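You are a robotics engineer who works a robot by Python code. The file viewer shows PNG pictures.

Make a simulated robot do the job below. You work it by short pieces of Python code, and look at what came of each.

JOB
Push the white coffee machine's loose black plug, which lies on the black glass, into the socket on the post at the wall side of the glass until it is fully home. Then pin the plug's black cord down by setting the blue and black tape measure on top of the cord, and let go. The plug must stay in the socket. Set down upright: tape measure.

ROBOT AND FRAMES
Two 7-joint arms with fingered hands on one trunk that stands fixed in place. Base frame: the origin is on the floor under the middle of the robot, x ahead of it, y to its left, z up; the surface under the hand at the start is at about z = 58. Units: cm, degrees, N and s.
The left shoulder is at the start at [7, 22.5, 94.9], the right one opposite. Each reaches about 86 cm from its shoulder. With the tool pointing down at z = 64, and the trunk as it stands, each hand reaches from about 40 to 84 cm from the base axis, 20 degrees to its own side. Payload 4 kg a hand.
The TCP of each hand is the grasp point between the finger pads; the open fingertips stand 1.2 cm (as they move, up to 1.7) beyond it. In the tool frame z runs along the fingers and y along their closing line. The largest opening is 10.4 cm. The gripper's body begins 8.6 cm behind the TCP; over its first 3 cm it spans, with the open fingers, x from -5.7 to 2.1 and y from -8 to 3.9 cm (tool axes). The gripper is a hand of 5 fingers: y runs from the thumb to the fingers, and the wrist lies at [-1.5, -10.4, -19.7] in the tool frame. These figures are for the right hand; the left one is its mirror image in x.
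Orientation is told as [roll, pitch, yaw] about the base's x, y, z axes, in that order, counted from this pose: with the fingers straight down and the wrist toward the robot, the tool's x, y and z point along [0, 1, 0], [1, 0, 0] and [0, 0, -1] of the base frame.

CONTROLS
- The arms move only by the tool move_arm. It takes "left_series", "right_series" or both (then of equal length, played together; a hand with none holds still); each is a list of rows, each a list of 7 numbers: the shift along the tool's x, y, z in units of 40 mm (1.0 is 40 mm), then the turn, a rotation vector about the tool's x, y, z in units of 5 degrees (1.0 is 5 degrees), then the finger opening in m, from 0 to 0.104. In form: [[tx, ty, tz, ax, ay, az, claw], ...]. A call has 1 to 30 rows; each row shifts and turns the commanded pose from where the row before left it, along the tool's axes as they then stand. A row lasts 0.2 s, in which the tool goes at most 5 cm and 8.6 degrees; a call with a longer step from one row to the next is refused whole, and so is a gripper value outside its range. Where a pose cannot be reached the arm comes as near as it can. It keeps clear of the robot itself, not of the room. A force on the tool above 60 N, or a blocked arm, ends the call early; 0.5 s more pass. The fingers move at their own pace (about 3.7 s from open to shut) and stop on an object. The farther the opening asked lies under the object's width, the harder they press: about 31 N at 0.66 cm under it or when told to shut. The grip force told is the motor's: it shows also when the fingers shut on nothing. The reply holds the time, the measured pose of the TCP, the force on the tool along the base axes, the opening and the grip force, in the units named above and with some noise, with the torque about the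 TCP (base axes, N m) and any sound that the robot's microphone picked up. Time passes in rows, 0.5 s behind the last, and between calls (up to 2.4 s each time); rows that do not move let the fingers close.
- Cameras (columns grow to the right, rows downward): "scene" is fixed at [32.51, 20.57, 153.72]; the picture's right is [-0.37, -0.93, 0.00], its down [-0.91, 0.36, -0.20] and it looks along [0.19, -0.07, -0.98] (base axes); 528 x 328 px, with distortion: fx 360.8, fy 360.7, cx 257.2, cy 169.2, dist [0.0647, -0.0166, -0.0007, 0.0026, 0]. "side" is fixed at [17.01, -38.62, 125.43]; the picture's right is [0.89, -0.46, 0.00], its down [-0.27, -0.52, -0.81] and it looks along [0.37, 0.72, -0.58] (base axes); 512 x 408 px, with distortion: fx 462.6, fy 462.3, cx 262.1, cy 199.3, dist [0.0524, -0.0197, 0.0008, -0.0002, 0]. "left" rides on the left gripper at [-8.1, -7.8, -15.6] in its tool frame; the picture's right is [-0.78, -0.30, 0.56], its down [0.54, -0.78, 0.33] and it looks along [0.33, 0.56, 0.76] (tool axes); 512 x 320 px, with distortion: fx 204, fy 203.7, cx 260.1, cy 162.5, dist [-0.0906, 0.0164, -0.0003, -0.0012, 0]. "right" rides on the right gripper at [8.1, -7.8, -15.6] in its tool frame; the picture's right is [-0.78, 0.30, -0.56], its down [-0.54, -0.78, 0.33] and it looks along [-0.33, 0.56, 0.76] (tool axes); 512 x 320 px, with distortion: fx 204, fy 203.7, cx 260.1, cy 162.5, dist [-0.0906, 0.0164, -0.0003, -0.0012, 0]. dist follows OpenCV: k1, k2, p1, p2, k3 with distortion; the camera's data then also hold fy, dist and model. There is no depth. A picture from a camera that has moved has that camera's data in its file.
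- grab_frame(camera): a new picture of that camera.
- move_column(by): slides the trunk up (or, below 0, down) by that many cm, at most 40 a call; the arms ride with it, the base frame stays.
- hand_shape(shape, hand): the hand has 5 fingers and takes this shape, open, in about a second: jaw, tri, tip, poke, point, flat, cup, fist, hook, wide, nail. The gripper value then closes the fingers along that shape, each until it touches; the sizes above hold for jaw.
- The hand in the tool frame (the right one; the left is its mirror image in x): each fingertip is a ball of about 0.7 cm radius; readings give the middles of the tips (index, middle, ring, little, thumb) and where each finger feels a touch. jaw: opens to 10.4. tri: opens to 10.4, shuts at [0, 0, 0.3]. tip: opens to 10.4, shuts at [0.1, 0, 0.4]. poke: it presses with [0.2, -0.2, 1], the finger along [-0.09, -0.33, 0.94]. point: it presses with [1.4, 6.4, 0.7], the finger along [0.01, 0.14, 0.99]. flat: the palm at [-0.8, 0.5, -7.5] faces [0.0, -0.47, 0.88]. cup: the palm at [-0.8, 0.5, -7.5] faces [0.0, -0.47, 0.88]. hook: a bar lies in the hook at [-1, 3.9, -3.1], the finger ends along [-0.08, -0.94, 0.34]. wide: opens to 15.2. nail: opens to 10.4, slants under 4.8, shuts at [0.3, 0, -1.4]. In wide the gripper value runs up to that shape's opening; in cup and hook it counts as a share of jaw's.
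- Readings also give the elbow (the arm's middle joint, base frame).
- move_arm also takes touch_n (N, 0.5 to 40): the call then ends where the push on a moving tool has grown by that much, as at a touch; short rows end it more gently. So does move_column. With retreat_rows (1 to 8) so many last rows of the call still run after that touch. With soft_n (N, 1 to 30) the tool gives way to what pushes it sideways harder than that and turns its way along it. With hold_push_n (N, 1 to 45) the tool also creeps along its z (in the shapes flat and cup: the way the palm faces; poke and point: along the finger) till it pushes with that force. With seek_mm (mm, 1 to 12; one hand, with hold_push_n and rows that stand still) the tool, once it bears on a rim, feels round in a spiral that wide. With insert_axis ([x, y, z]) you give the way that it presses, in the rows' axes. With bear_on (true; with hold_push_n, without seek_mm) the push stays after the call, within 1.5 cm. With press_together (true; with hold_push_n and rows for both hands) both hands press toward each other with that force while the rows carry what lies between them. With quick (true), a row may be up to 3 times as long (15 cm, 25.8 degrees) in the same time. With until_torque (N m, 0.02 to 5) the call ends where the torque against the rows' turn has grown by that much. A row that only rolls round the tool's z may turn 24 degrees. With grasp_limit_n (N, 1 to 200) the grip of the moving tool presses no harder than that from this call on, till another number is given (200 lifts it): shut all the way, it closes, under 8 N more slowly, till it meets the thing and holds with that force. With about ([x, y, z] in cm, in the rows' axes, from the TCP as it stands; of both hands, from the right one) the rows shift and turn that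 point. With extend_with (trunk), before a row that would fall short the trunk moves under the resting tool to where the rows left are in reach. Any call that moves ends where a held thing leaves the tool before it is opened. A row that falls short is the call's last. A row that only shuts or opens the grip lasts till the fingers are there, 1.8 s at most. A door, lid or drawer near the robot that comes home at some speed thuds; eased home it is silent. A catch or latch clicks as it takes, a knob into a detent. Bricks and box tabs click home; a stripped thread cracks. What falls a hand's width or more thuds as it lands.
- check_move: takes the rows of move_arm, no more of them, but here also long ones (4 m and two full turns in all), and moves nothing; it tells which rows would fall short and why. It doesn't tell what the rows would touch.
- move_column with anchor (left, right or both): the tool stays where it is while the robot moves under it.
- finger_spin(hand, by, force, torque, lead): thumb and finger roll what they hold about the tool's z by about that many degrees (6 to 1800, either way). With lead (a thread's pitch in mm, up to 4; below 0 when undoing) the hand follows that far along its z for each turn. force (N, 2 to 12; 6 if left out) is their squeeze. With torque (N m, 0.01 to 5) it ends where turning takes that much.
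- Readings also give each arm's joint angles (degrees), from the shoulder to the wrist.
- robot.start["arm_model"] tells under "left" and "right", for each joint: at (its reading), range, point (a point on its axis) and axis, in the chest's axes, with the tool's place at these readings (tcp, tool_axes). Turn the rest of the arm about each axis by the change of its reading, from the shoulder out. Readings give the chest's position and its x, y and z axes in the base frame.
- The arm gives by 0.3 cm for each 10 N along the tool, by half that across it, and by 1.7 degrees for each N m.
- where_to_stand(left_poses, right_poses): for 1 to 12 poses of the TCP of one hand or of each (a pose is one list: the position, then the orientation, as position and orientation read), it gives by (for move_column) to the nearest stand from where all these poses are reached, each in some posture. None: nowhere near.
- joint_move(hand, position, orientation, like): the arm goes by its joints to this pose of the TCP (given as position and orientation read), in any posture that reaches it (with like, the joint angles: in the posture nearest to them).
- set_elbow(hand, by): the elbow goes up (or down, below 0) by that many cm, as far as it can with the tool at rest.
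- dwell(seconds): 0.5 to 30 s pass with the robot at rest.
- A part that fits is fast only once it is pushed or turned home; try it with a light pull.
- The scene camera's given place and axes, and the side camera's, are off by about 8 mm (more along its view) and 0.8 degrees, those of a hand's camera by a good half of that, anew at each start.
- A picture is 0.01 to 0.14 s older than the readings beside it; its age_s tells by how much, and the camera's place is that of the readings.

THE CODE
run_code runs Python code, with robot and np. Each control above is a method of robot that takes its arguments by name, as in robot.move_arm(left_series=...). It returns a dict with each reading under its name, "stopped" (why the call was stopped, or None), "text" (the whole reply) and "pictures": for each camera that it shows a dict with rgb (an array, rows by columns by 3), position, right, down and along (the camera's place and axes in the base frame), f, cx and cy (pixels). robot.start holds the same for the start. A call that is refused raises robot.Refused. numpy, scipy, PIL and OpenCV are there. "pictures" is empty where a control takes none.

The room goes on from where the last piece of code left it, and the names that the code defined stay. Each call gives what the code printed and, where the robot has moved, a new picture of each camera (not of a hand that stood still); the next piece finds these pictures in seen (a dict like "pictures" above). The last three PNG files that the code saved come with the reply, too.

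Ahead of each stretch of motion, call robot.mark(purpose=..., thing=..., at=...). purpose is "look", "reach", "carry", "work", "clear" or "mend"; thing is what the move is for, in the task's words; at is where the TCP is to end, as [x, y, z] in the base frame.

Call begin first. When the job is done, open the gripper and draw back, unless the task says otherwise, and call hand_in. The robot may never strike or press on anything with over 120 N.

Request:
begin()

```text
The code runs in /workdir/runs/start0.
t: 0.0
left_position: [48.48, 37.28, 98.29]
left_orientation: [0.0, -0.1, 0.0]
left_wrist_force: [0.3, -0.1, -0.2]
left_wrist_torque: [-0.02, 0.0, 0.0]
left_width: 10.37
left_grasp_force: 0.1
left_shape: jaw
left_fingertips: [[-0.54, 5.79, 0.28], [1.14, 5.83, 0.28], [2.83, 6.03, 0.03], [4.26, 5.66, -1.96], [0.07, -5.85, 0.17]]
left_joint angles: [75.9, 58.4, -22.4, 105.6, 70.4, -115.2, 27.8]
left_elbow: [25.05, 50.33, 92.68]
right_position: [60.11, -10.67, 91.06]
right_orientation: [0.0, -0.1, 0.0]
right_wrist_force: [0.7, 0.8, 0.0]
right_wrist_torque: [-0.01, 0.03, 0.0]
right_width: 10.39
right_grasp_force: 0.0
right_shape: jaw
right_fingertips: [[0.58, 5.78, 0.3], [-1.18, 5.94, 0.36], [-2.81, 5.9, -0.02], [-4.31, 5.69, -1.87], [-0.06, -5.84, 0.14]]
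right_joint angles: [79.8, 20.8, -45.4, 93.8, 45.1, -109.7, 46.9]
right_elbow: [38.22, -33.13, 90.91]
trunk travel left (down, up): [-44.4, 49.6]
chest position: [0.06, -0.02, 94.85]
chest axes: [[1.0, -0.0002, -0.0002], [0.0002, 1.0, -0.0001], [0.0002, 0.0001, 1.0]]
at 0 s; pictures: scene, right, left, side
```

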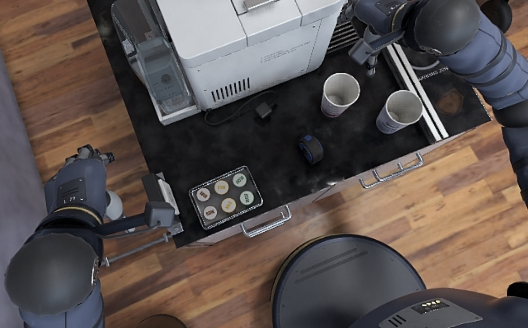

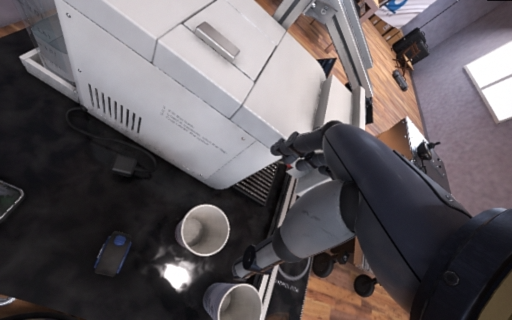

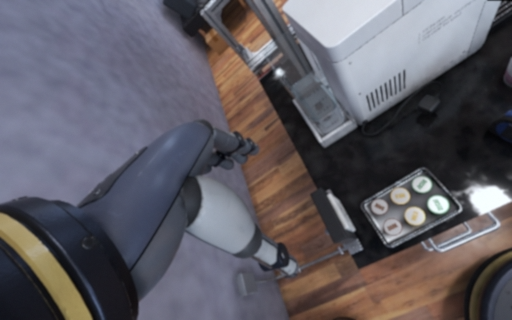

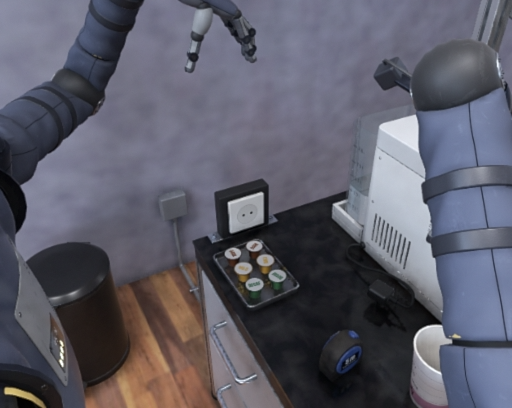

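```python
import cv2, numpy as np
from PIL import Image
P=robot.start['pictures']
for k,v in P.items():
    print(k,{a:(b if a!='rgb' else b.shape) for a,b in v.items()})
print({k:v for k,v in robot.start.items() if k not in('pictures','text')})
def crop(p,box,s,name,gam=1.0):
    im=p['rgb'] if isinstance(p,dict) else p
    x0,y0,x1,y1=box
    c=im[y0:y1,x0:x1].astype(np.float32)/255
    c=np.clip(c,0,1)**gam
    c=cv2.resize(c,None,fx=s,fy=s,interpolation=cv2.INTER_CUBIC)
    Image.fromarray((np.clip(c,0,1)*255).astype(np.uint8)).save(name)
crop(P['scene'],(130,60,370,260),5,'a.png',0.6)
crop(P['side'],(190,160,440,400),4,'b.png',0.6)
crop(P['right'],(40,80,200,290),5,'c.png',0.6)
```

```text
scene {'position': array([ 32.51,  20.57, 153.72]), 'right': array([-0.3706, -0.9288,  0.    ]), 'down': array([-0.91  ,  0.3631, -0.2   ]), 'along': array([ 0.1858, -0.0741, -0.9798]), 'f': 360.8, 'cx': 257.2, 'cy': 169.2, 'fy': 360.7, 'dist': array([ 0.0647, -0.0166, -0.0007,  0.0026,  0.    ]), 'model': 'radial', 'age_s': 0.037, 'rgb': (328, 528, 3)}
right {'position': array([ 52.36,  -2.51, 106.63]), 'right': array([ 0.2955, -0.7771,  0.5557]), 'down': array([-0.7771, -0.5338, -0.3332]), 'along': array([ 0.5556, -0.3334, -0.7617]), 'f': 204.0, 'cx': 260.1, 'cy': 162.5, 'fy': 203.7, 'dist': array([-0.0906,  0.0164, -0.0003, -0.0012,  0.    ]), 'model': 'radial', 'age_s': 0.031, 'rgb': (320, 512, 3)}
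left {'position': array([ 40.71,  28.99, 113.78]), 'right': array([-0.297 , -0.777 , -0.5551]), 'down': array([-0.7776,  0.5341, -0.3315]), 'along': array([ 0.5541,  0.3332, -0.7628]), 'f': 204.0, 'cx': 260.1, 'cy': 162.5, 'fy': 203.7, 'dist': array([-0.0906,  0.0164, -0.0003, -0.0012,  0.    ]), 'model': 'radial', 'age_s': 0.028, 'rgb': (320, 512, 3)}
side {'position': array([ 17.01, -38.62, 125.43]), 'right': array([ 0.8884, -0.4591,  0.    ]), 'down': array([-0.2674, -0.5173, -0.813 ]), 'along': array([ 0.3732,  0.7222, -0.5823]), 'f': 462.6, 'cx': 262.1, 'cy': 199.3, 'fy': 462.3, 'dist': array([ 0.0524, -0.0197,  0.0008, -0.0002,  0.    ]), 'model': 'radial', 'age_s': 0.046, 'rgb': (408, 512, 3)}
{'stopped': None, 't': 0.0, 'left_position': [48.48, 37.28, 98.29], 'left_orientation': [0.0, -0.1, 0.0], 'left_wrist_force': [0.3, -0.1, -0.2], 'left_wrist_torque': [-0.02, 0.0, 0.0], 'left_width': 10.37, 'left_grasp_force': 0.1, 'left_shape': 'jaw', 'left_fingertips': [[-0.54, 5.79, 0.28], [1.14, 5.83, 0.28], [2.83, 6.03, 0.03], [4.26, 5.66, -1.96], [0.07, -5.85, 0.17]], 'left_joint angles': [75.9, 58.4, -22.4, 105.6, 70.4, -115.2, 27.8], 'left_elbow': [25.05, 50.33, 92.68], 'right_position': [60.11, -10.67, 91.06], 'right_orientation': [0.0, -0.1, 0.0], 'right_wrist_force': [0.7, 0.8, 0.0], 'right_wrist_torque': [-0.01, 0.03, 0.0], 'right_width': 10.39, 'right_grasp_force': 0.0, 'right_shape': 'jaw', 'right_fingertips': [[0.58, 5.78, 0.3], [-1.18, 5.94, 0.36], [-2.81, 5.9, -0.02], [-4.31, 5.69, -1.87], [-0.06, -5.84, 0.14]], 'right_joint angles': [79.8, 20.8, -45.4, 93.8, 45.1, -109.7, 46.9], 'right_elbow': [38.22, -33.13, 90.91], 'trunk travel left (down, up)': [-44.4, 49.6], 'chest position': [0.06, -0.02, 94.85], 'chest axes': [[1.0, -0.0002, -0.0002], [0.0002, 1.0, -0.0001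], [0.0002, 0.0001, 1.0]], 'arm_model': {'left': {'at': [75.9, 58.42, -22.43, 105.64, 70.37, -115.17, 27.79], 'range': [[-66.0, 170.0], [-23.0, 147.0], [-147.0, 147.0], [2.0, 144.0], [-164.0, 164.0], [-115.0, 115.0], [-172.0, 172.0]], 'point': [[6.98, 15.49, 0.01], [6.98, 22.49, 0.01], [12.01, 30.92, -1.25], [24.83, 50.2, -2.56], [29.9, 47.55, 5.79], [37.98, 38.65, 23.1], [41.29, 38.65, 18.71]], 'axis': [[0.0, -1.0, -0.0001], [0.2434, -0.0001, 0.9699], [-0.5079, -0.8519, 0.1274], [0.6709, -0.484, -0.5618], [-0.3834, 0.4221, -0.8215], [-0.3724, -0.8846, -0.2807], [-0.6019, 0.0, 0.7986]], 'slides': [False, False, False, False, False, False, False], 'tcp': [48.43, 37.15, 3.38], 'tool_axes': [[0.0001, 1.0, 0.0001], [1.0, -0.0001, 0.0001], [0.0001, 0.0001, -1.0]]}, 'right': {'at': [79.81, 20.81, -45.4, 93.82, 45.11, -109.67, 46.9], 'range': [[-66.0, 170.0], [-23.0, 147.0], [-147.0, 147.0], [2.0, 144.0], [-164.0, 164.0], [-115.0, 115.0], [-172.0, 172.0]], 'point': [[6.98, -15.51, 0.01], [6.98, -22.51, 0.01], [16.09, -26.03, -1.63], [38.09, -32.9, -4.15], [43.06, -26.7, 2.11], [49.61, -12.21, 15.94], [52.92, -12.2, 11.55]], 'axis': [[0.0, -1.0, -0.0001], [-0.1767, 0.0001, -0.9843], [0.9201, -0.3552, -0.1652], [-0.1197, -0.6565, 0.7448], [0.3109, 0.6877, 0.6561], [0.5835, -0.683, 0.4393], [0.6018, 0.0005, -0.7986]], 'slides': [False, False, False, False, False, False, False], 'tcp': [60.06, -10.7, -3.78], 'tool_axes': [[-0.0006, 1.0, 0.0001], [1.0, 0.0006, 0.0], [0.0, 0.0001, -1.0]]}}}
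at 0 s; pictures: a.png, b.png, c.png
```

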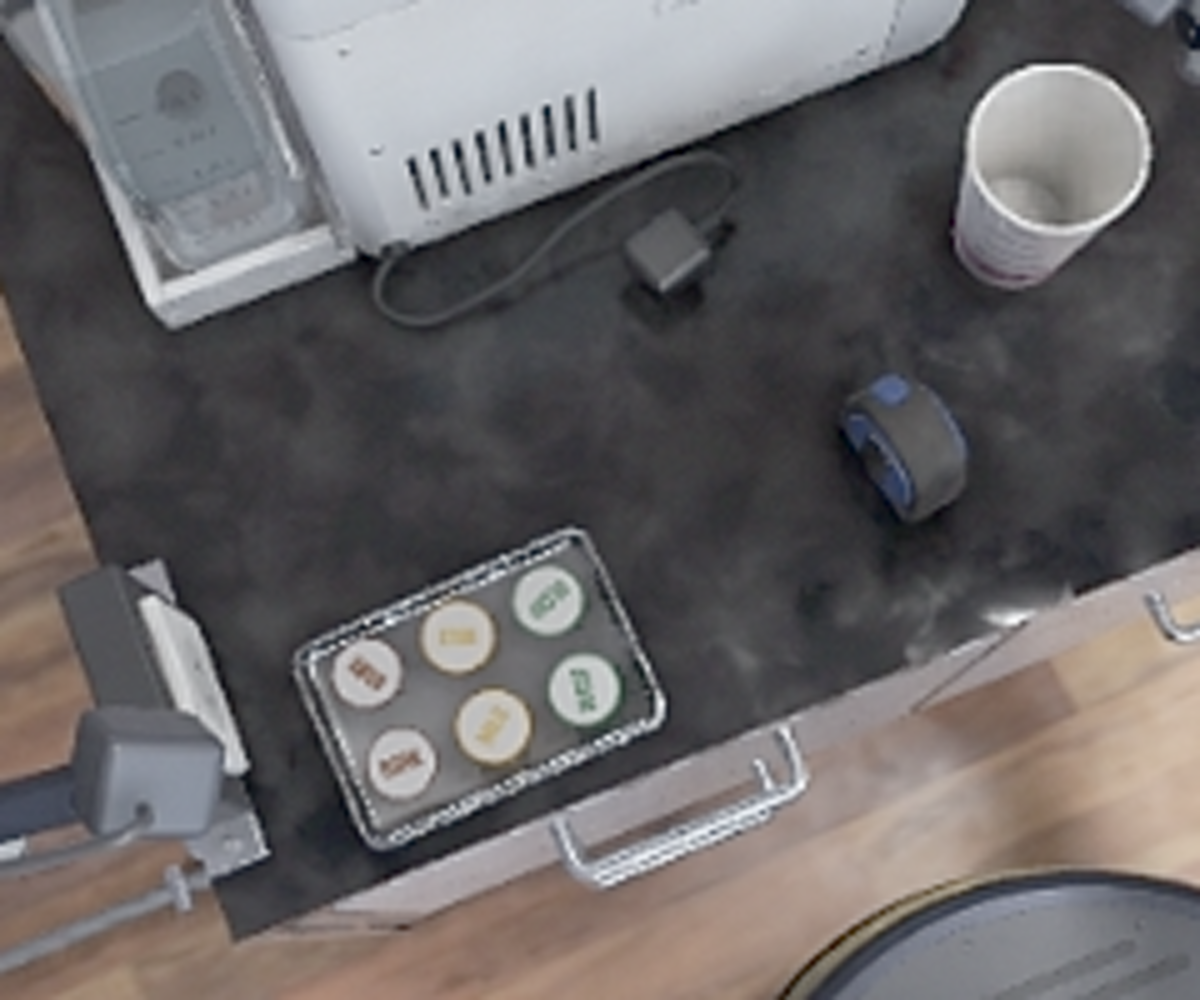

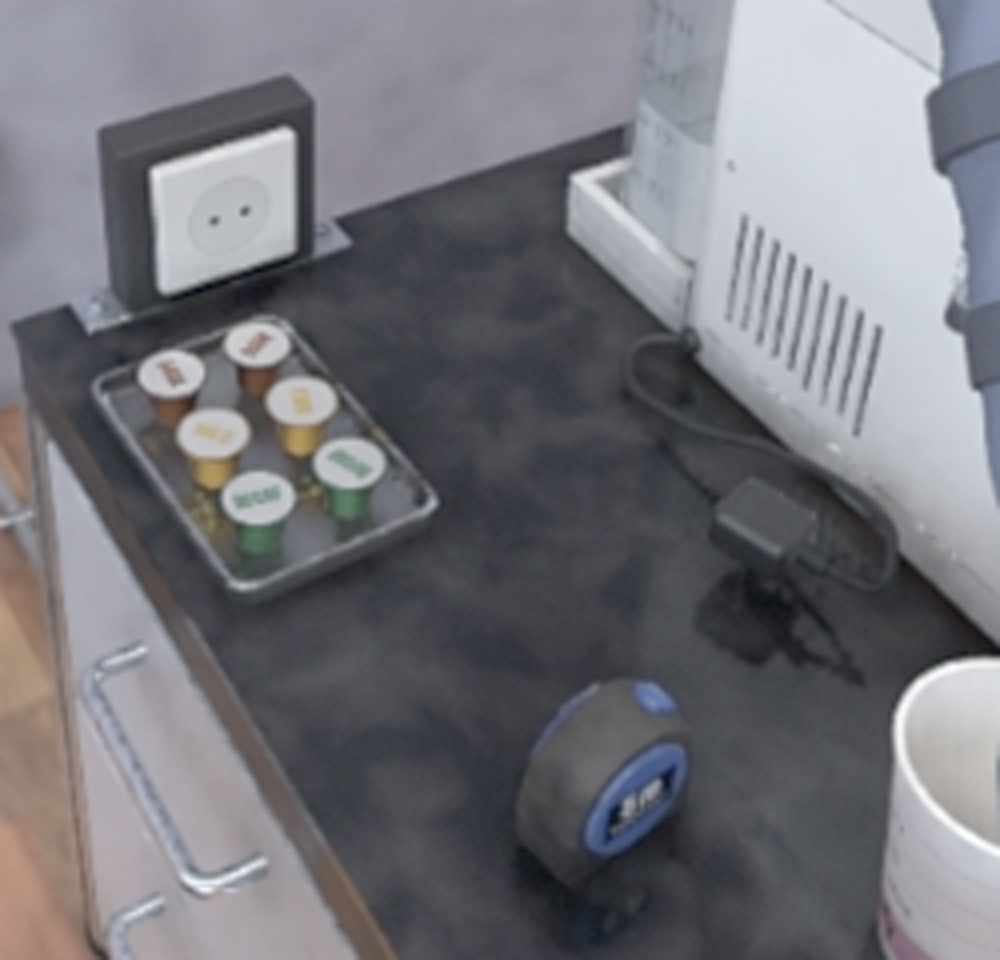

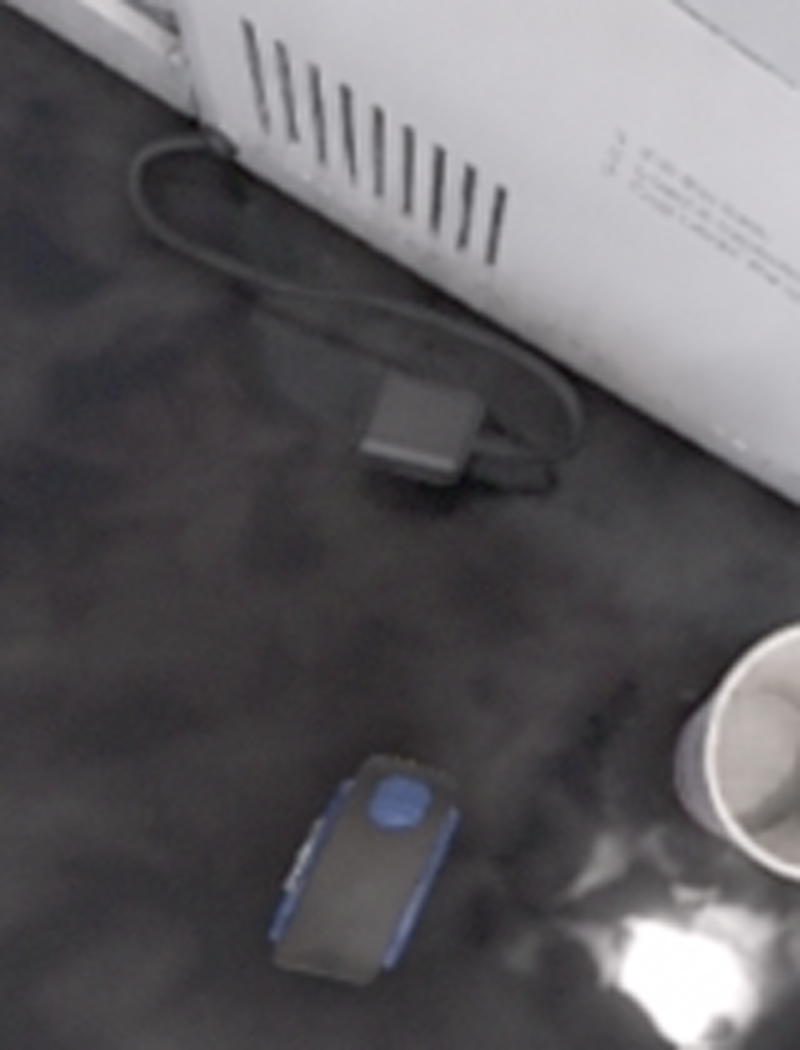

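```python
def avg(cam,n=12):
    acc=None
    for i in range(n):
        r=robot.grab_frame(camera=cam)
        p=r['pictures'][cam]
        a=p['rgb'].astype(np.float32)
        acc=a if acc is None else acc+a
    q=dict(p); q['rgb']=acc/n
    return q,r
A={}
for c in ['scene','side','left','right']:
    A[c],r=avg(c)
print(r['text'])
def crop(p,box,s,name,gam=1.0,lo=0,hi=255,grid=0):
    im=p['rgb'] if isinstance(p,dict) else p
    x0,y0,x1,y1=box
    c=(im[y0:y1,x0:x1].astype(np.float32)-lo)/(hi-lo)
    c=cv2.resize(c,None,fx=s,fy=s,interpolation=cv2.INTER_CUBIC)
    c=np.clip(c,0,1)**gam
    c=np.ascontiguousarray((c*255).astype(np.uint8))
    if grid:
        for x in range((x0//grid+1)*grid,x1,grid):
            X=int((x-x0+0.5)*s); cv2.line(c,(X,0),(X,8),(255,255,0),1); cv2.putText(c,str(x),(X-12,20),0,0.4,(255,255,0),1)
        for y in range((y0//grid+1)*grid,y1,grid):
            Y=int((y-y0+0.5)*s); cv2.line(c,(0,Y),(8,Y),(255,255,0),1); cv2.putText(c,str(y),(10,Y+4),0,0.4,(255,255,0),1)
    if name: Image.fromarray(c).save(name)
    return c
crop(A['scene'],(235,85,290,130),18,'a.png',0.8,0,90,5)
crop(A['side'],(350,265,425,335),14,'b.png',0.8,0,90,5)
crop(A['right'],(95,135,165,190),14,'c.png',0.8,0,90,5);
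```

```text
taken
at 0 s; pictures: a.png, b.png, c.png
```

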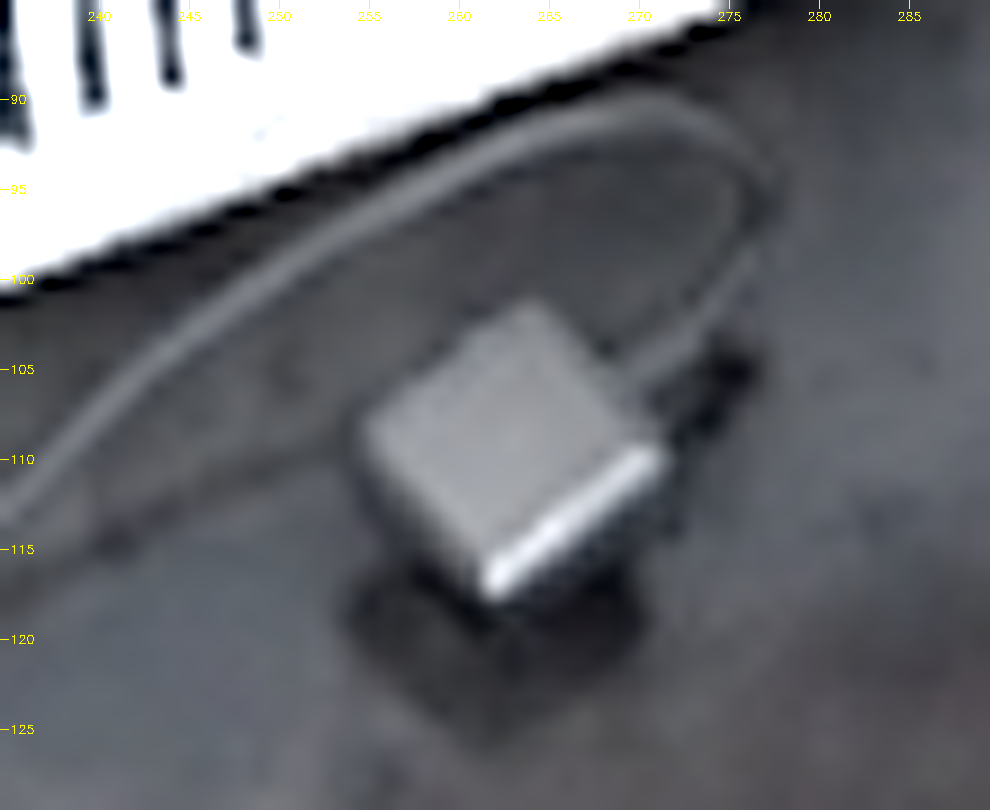

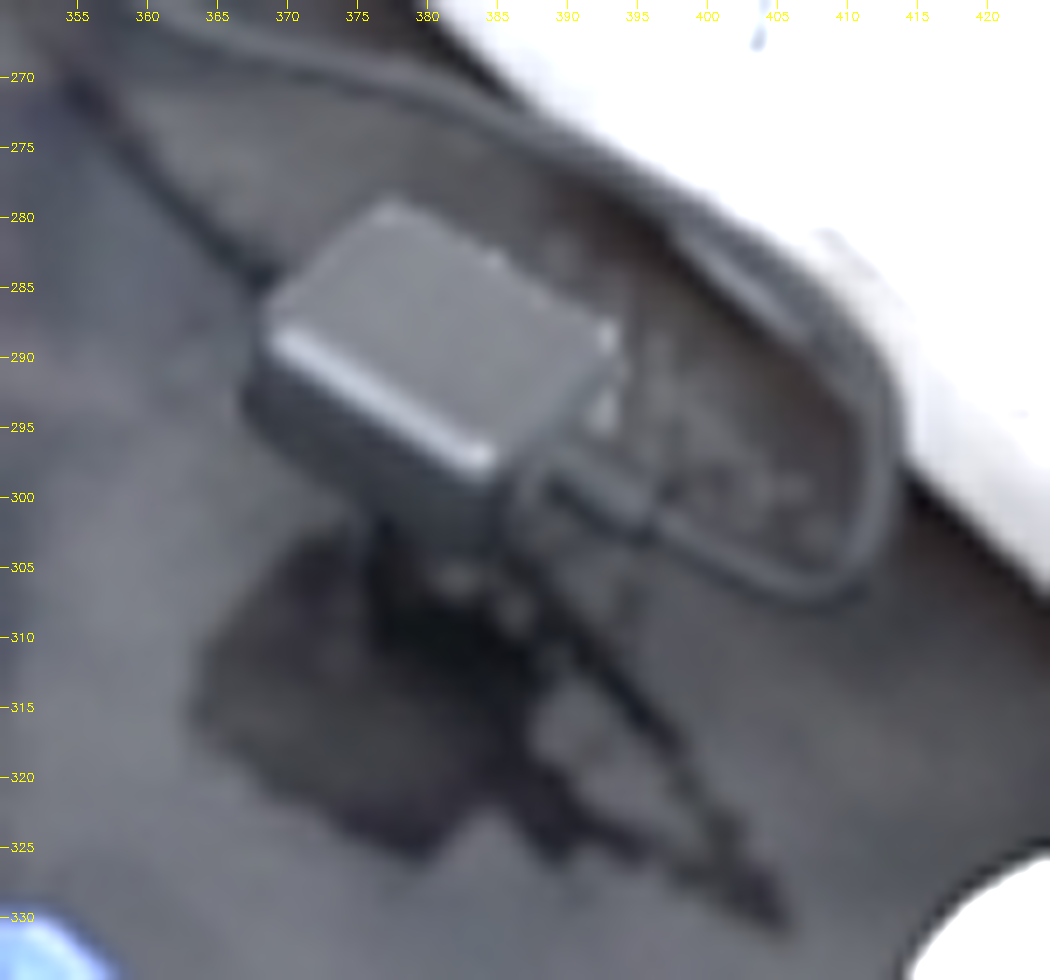

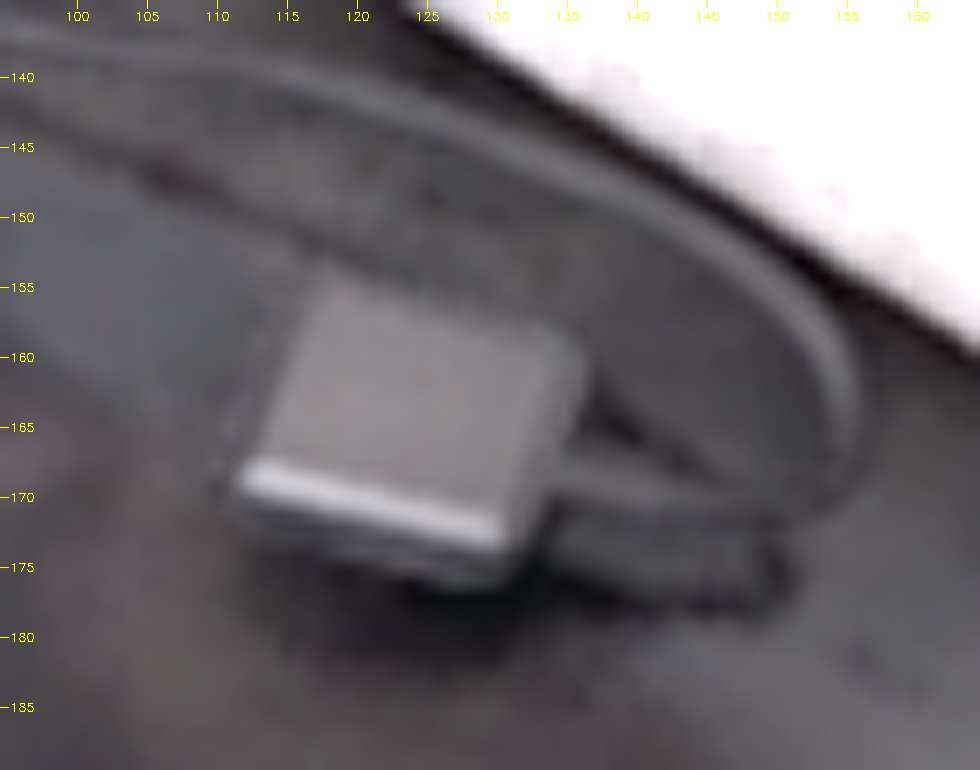

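```python
crop(A['left'],(400,80,460,130),16,'a.png',0.8,0,90,5)
crop(A['side'],(205,170,285,250),12,'b.png',1.0,0,255,5)
crop(A['left'],(300,175,380,265),11,'c.png',0.8,0,255,5);
```

```text
at 0 s; pictures: a.png, b.png, c.png
```

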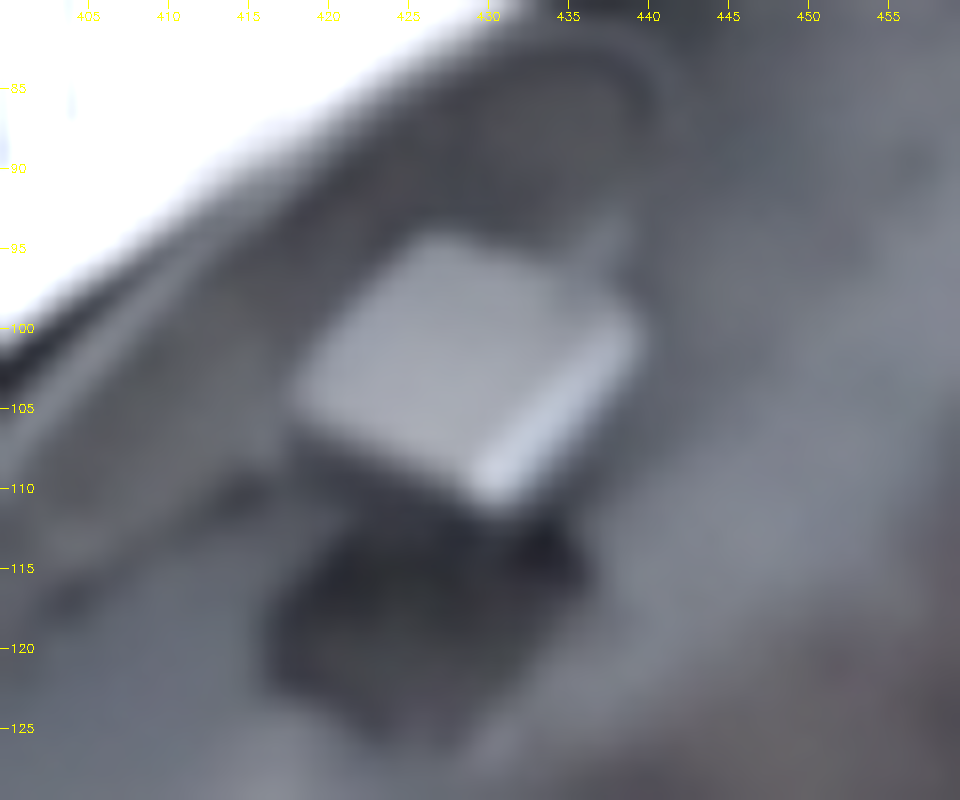

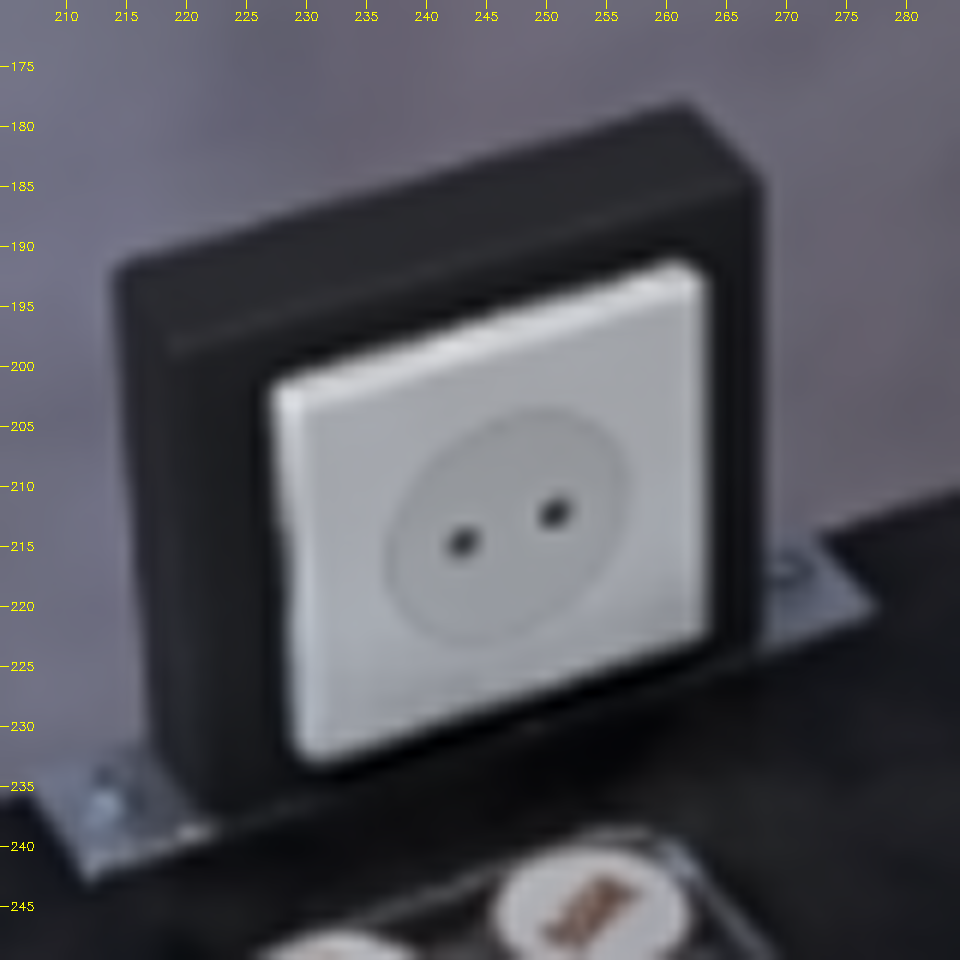

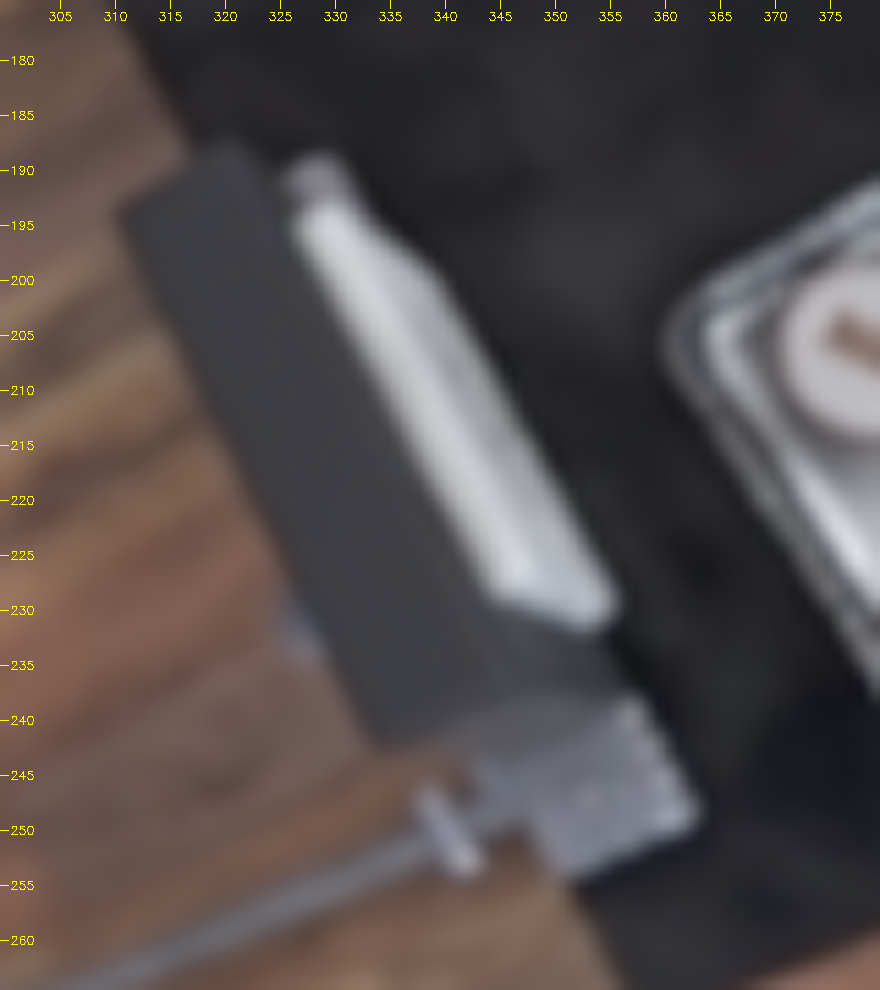

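```python
from scipy.spatial.transform import Rotation as Rot
from scipy.optimize import least_squares
np.set_printoptions(precision=2,suppress=True,linewidth=150)
def Kof(p): return np.array([[p['f'],0,p['cx']],[0,p.get('fy',p['f']),p['cy']],[0,0,1.]])
def Rof(p):
    M=np.array([p['right'],p['down'],p['along']],float)
    u,_,vt=np.linalg.svd(M); return u@vt
def ray(p,uv):
    n=cv2.undistortPointsIter(np.array([[uv]],float),Kof(p),np.array(p['dist'],float),None,None,(cv2.TERM_CRITERIA_COUNT|cv2.TERM_CRITERIA_EPS,50,1e-9))[0,0] if hasattr(cv2,'undistortPointsIter') else cv2.undistortPoints(np.array([[uv]],float),Kof(p),np.array(p['dist'],float))[0,0]
    d=Rof(p).T@np.array([n[0],n[1],1]); return np.array(p['position'],float),d/np.linalg.norm(d)
def proj(p,X):
    X=np.atleast_2d(np.array(X,float))
    c=(X-p['position'])@Rof(p).T
    x=c[:,0]/c[:,2]; y=c[:,1]/c[:,2]; k1,k2,p1,p2,k3=p['dist']
    r2=x*x+y*y; g=1+k1*r2+k2*r2*r2+k3*r2**3
    xd=x*g+2*p1*x*y+p2*(r2+2*x*x); yd=y*g+p1*(r2+2*y*y)+2*p2*x*y
    return np.c_[p['f']*xd+p['cx'],p['fy']*yd+p['cy']]
def onz(p,uv,z):
    o,d=ray(p,uv); return o+d*(z-o[2])/d[2]
def tri(obs):
    M=np.zeros((3,3));b=np.zeros(3)
    for p,uv in obs:
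        o,d=ray(p,uv); Q=np.eye(3)-np.outer(d,d); M+=Q; b+=Q@o
    X=np.linalg.solve(M,b)
    return X,[np.round(proj(p,X)[0]-uv,1).tolist() for p,uv in obs]
sc,si,le,ri=A['scene'],A['side'],A['left'],A['right']
cs={'far-left':[(sc,(254.5,108)),(si,(377.5,278.7)),(ri,(117,154.5)),(le,(417.5,104.5))],
'near-left':[(sc,(262,117.5)),(si,(368.5,288)),(ri,(112,169)),(le,(430.5,111))],
'near-right':[(sc,(271.3,110)),(si,(384.5,298)),(ri,(131,173)),(le,(439.5,100))],
'far-right':[(sc,(264,101)),(si,(393.7,288)),(ri,(135,158.5)),(le,(426.5,93.5))]}
for k,o in cs.items(): print(k,*tri(o))
print('plate top near',*tri([(si,(228.5,202.5)),(le,(346.5,227.5))]))
print('plate top far',*tri([(si,(262.5,193)),(le,(330,194))]))
print('base corner near',*tri([(si,(212,243)),(le,(363,249)),(sc,(183.5,230.7))]))
print('base corner far',*tri([(si,(277.7,220)),(le,(330,188.5)),(sc,(162,171.7))]))
crop(sc,(135,150,275,255),8,'a.png',0.8,0,255,10)
crop(si,(190,225,310,320),9,'b.png',0.8,0,255,10)
crop(le,(340,155,480,275),8,'c.png',0.8,0,255,10);
```

```text
far-left [66.2   7.58 61.41] [[1.2, -1.4], [2.0, -1.1], [-2.4, 2.6], [-1.9, 1.3]]
near-left [63.19  6.61 61.13] [[1.1, -1.9], [1.4, -0.8], [-2.8, 3.1], [-2.3, 1.1]]
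near-right [64.33  3.41 61.02] [[1.2, -2.2], [1.4, -0.9], [-2.7, 3.1], [-2.3, 1.3]]
far-right [67.28  4.38 61.46] [[1.2, -2.1], [1.6, -1.5], [-2.2, 2.9], [-1.9, 1.7]]
plate top near [47.71 36.19 66.92] [[0.7, -0.1], [0.2, 0.7]]
plate top far [55.77 35.84 67.08] [[0.7, -0.3], [0.2, 0.7]]
base corner near [43.11 37.05 56.53] [[-1.1, 0.1], [-1.2, 1.3], [1.2, -2.0]]
base corner far [60.21 37.02 57.08] [[-0.3, -0.3], [-0.9, 2.1], [1.5, -2.2]]
at 0 s; pictures: a.png, b.png, c.png
```

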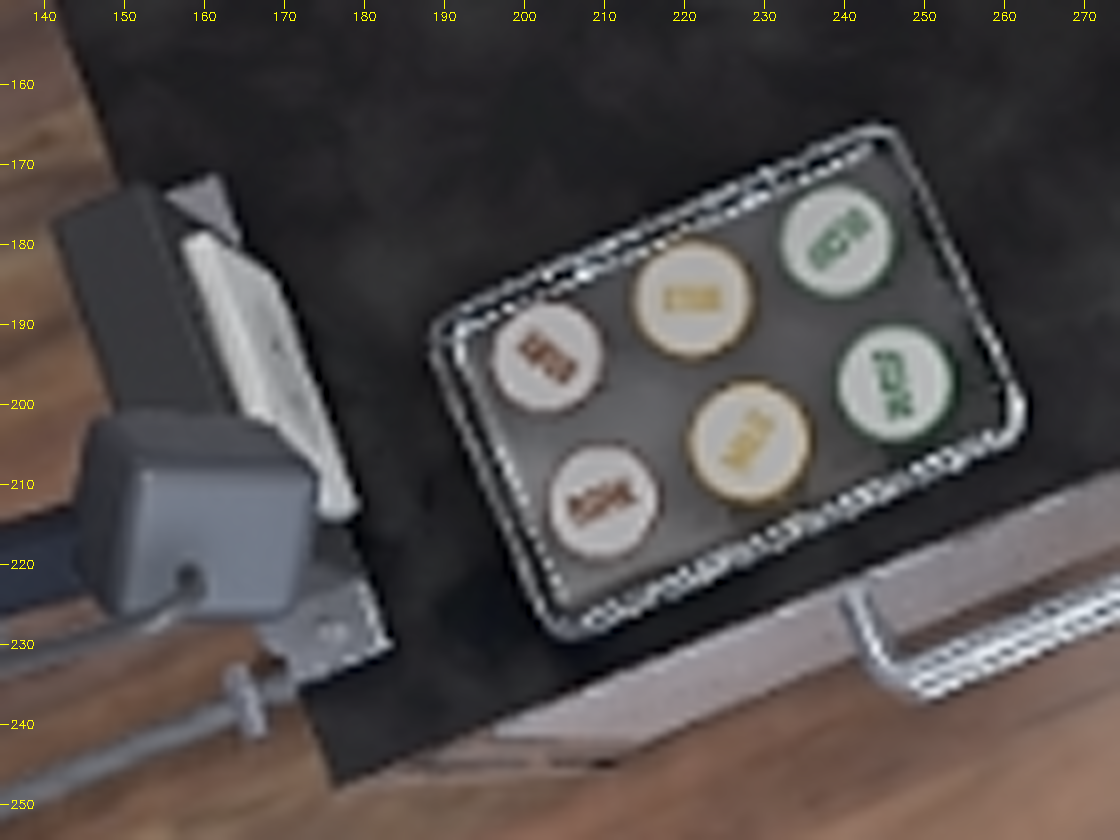

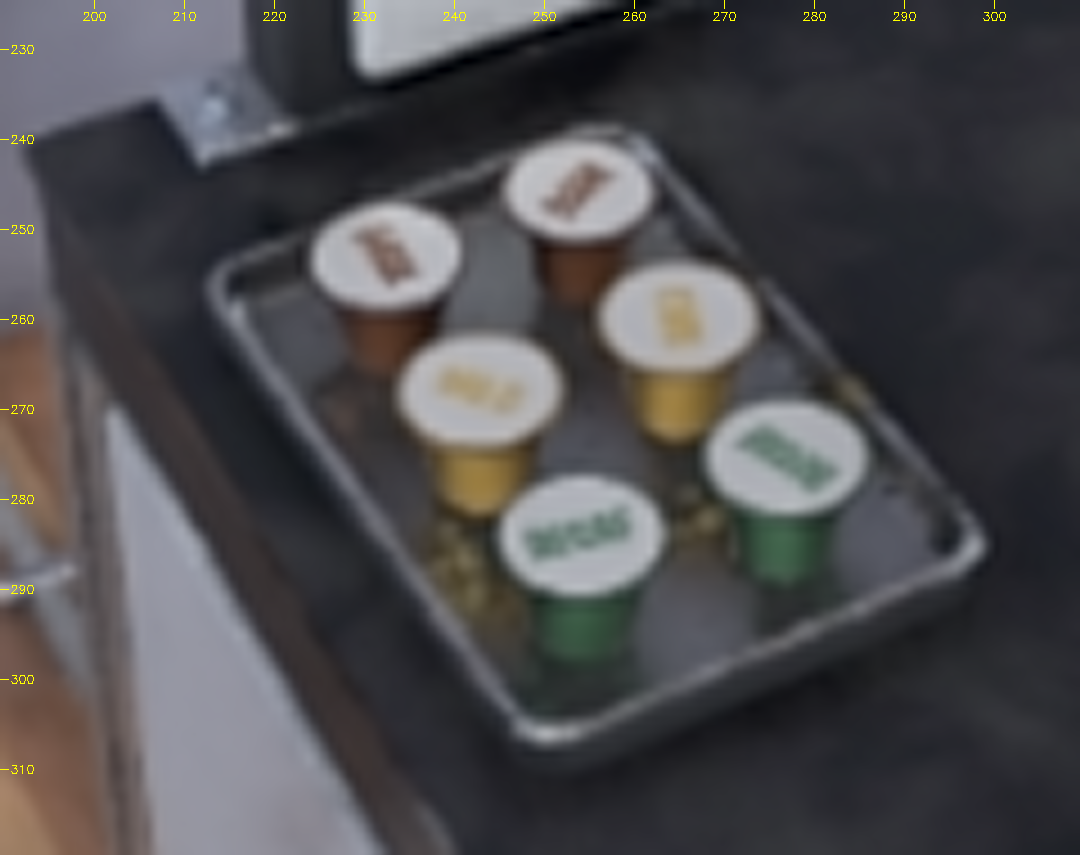

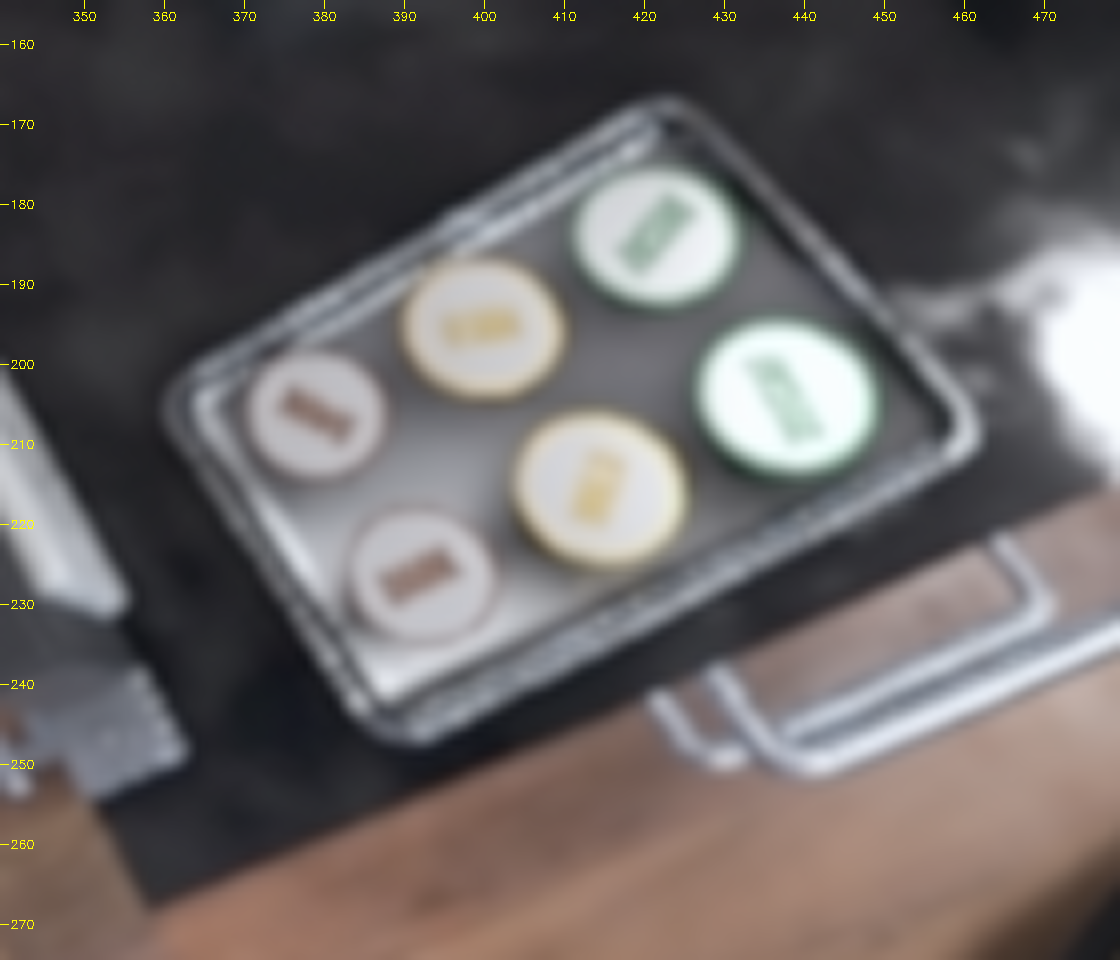

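```python
for c in ['scene','side','left','right']:
    A[c],r=avg(c,40)
sc,si,le,ri=A['scene'],A['side'],A['left'],A['right']
crop(si,(355,272,410,335),17,'a.png',0.8,3,55,5)
crop(ri,(100,145,155,192),18,'b.png',0.8,0,55,5)
crop(sc,(243,93,283,131),24,'c.png',0.8,0,55,5);
```

```text
at 0 s; pictures: a.png, b.png, c.png
```

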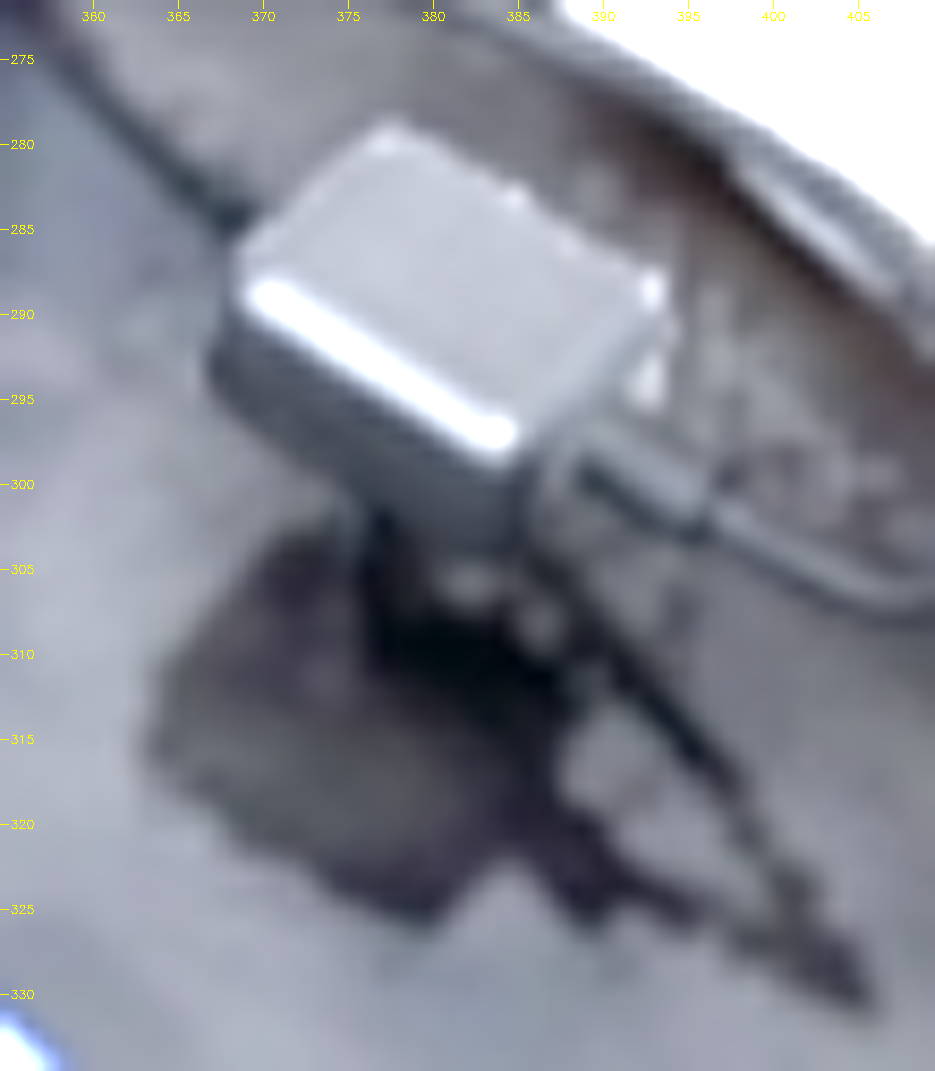

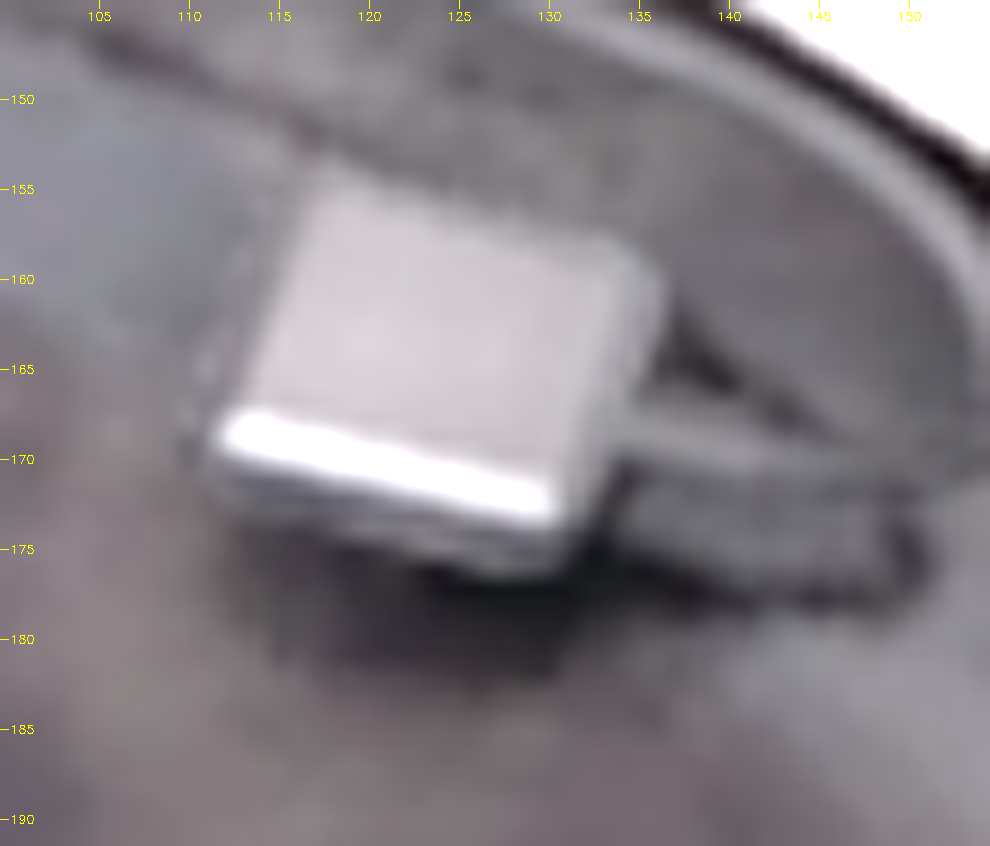

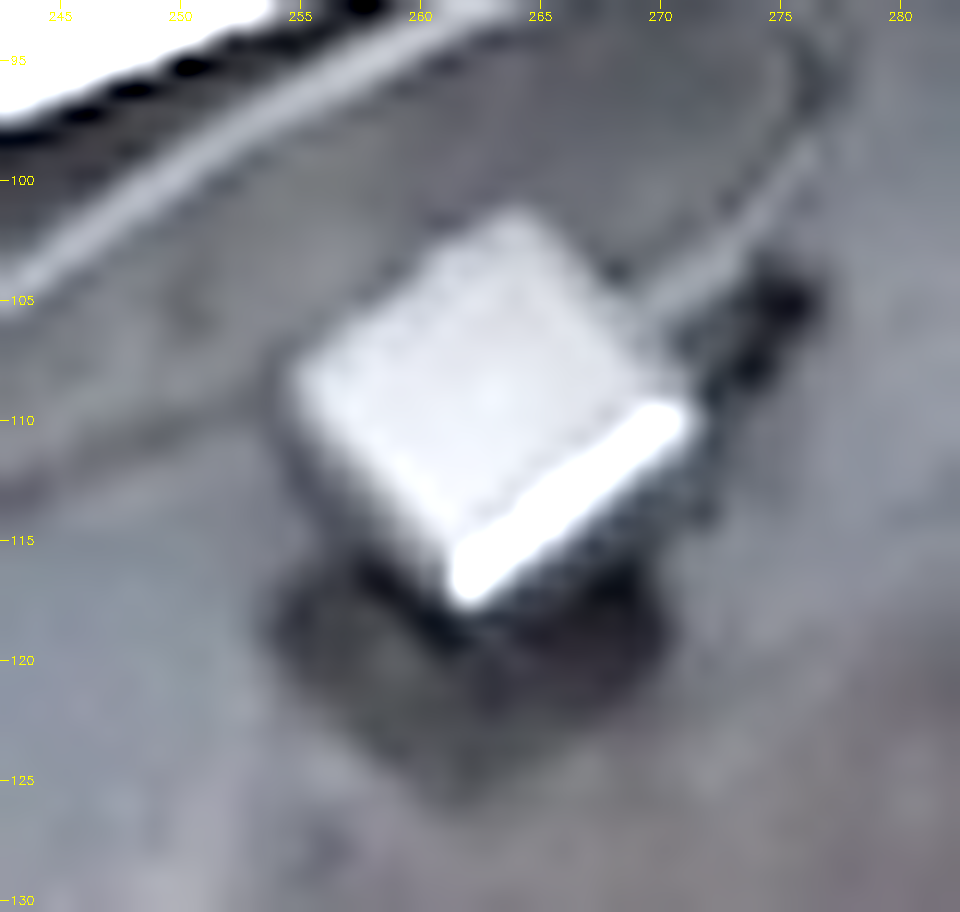

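```python
a=crop(sc,(150,20,330,135),5,None,1,0,255,10)
b=crop(le,(310,30,490,155),5,None,1,0,255,10)
Image.fromarray(np.vstack([a,b])).save('a.png')
crop(si,(320,180,450,300),8,'b.png',1,0,255,10)
crop(ri,(10,40,260,200),5,'c.png',1,0,255,10);
```

```text
at 0 s; pictures: a.png, b.png, c.png
```

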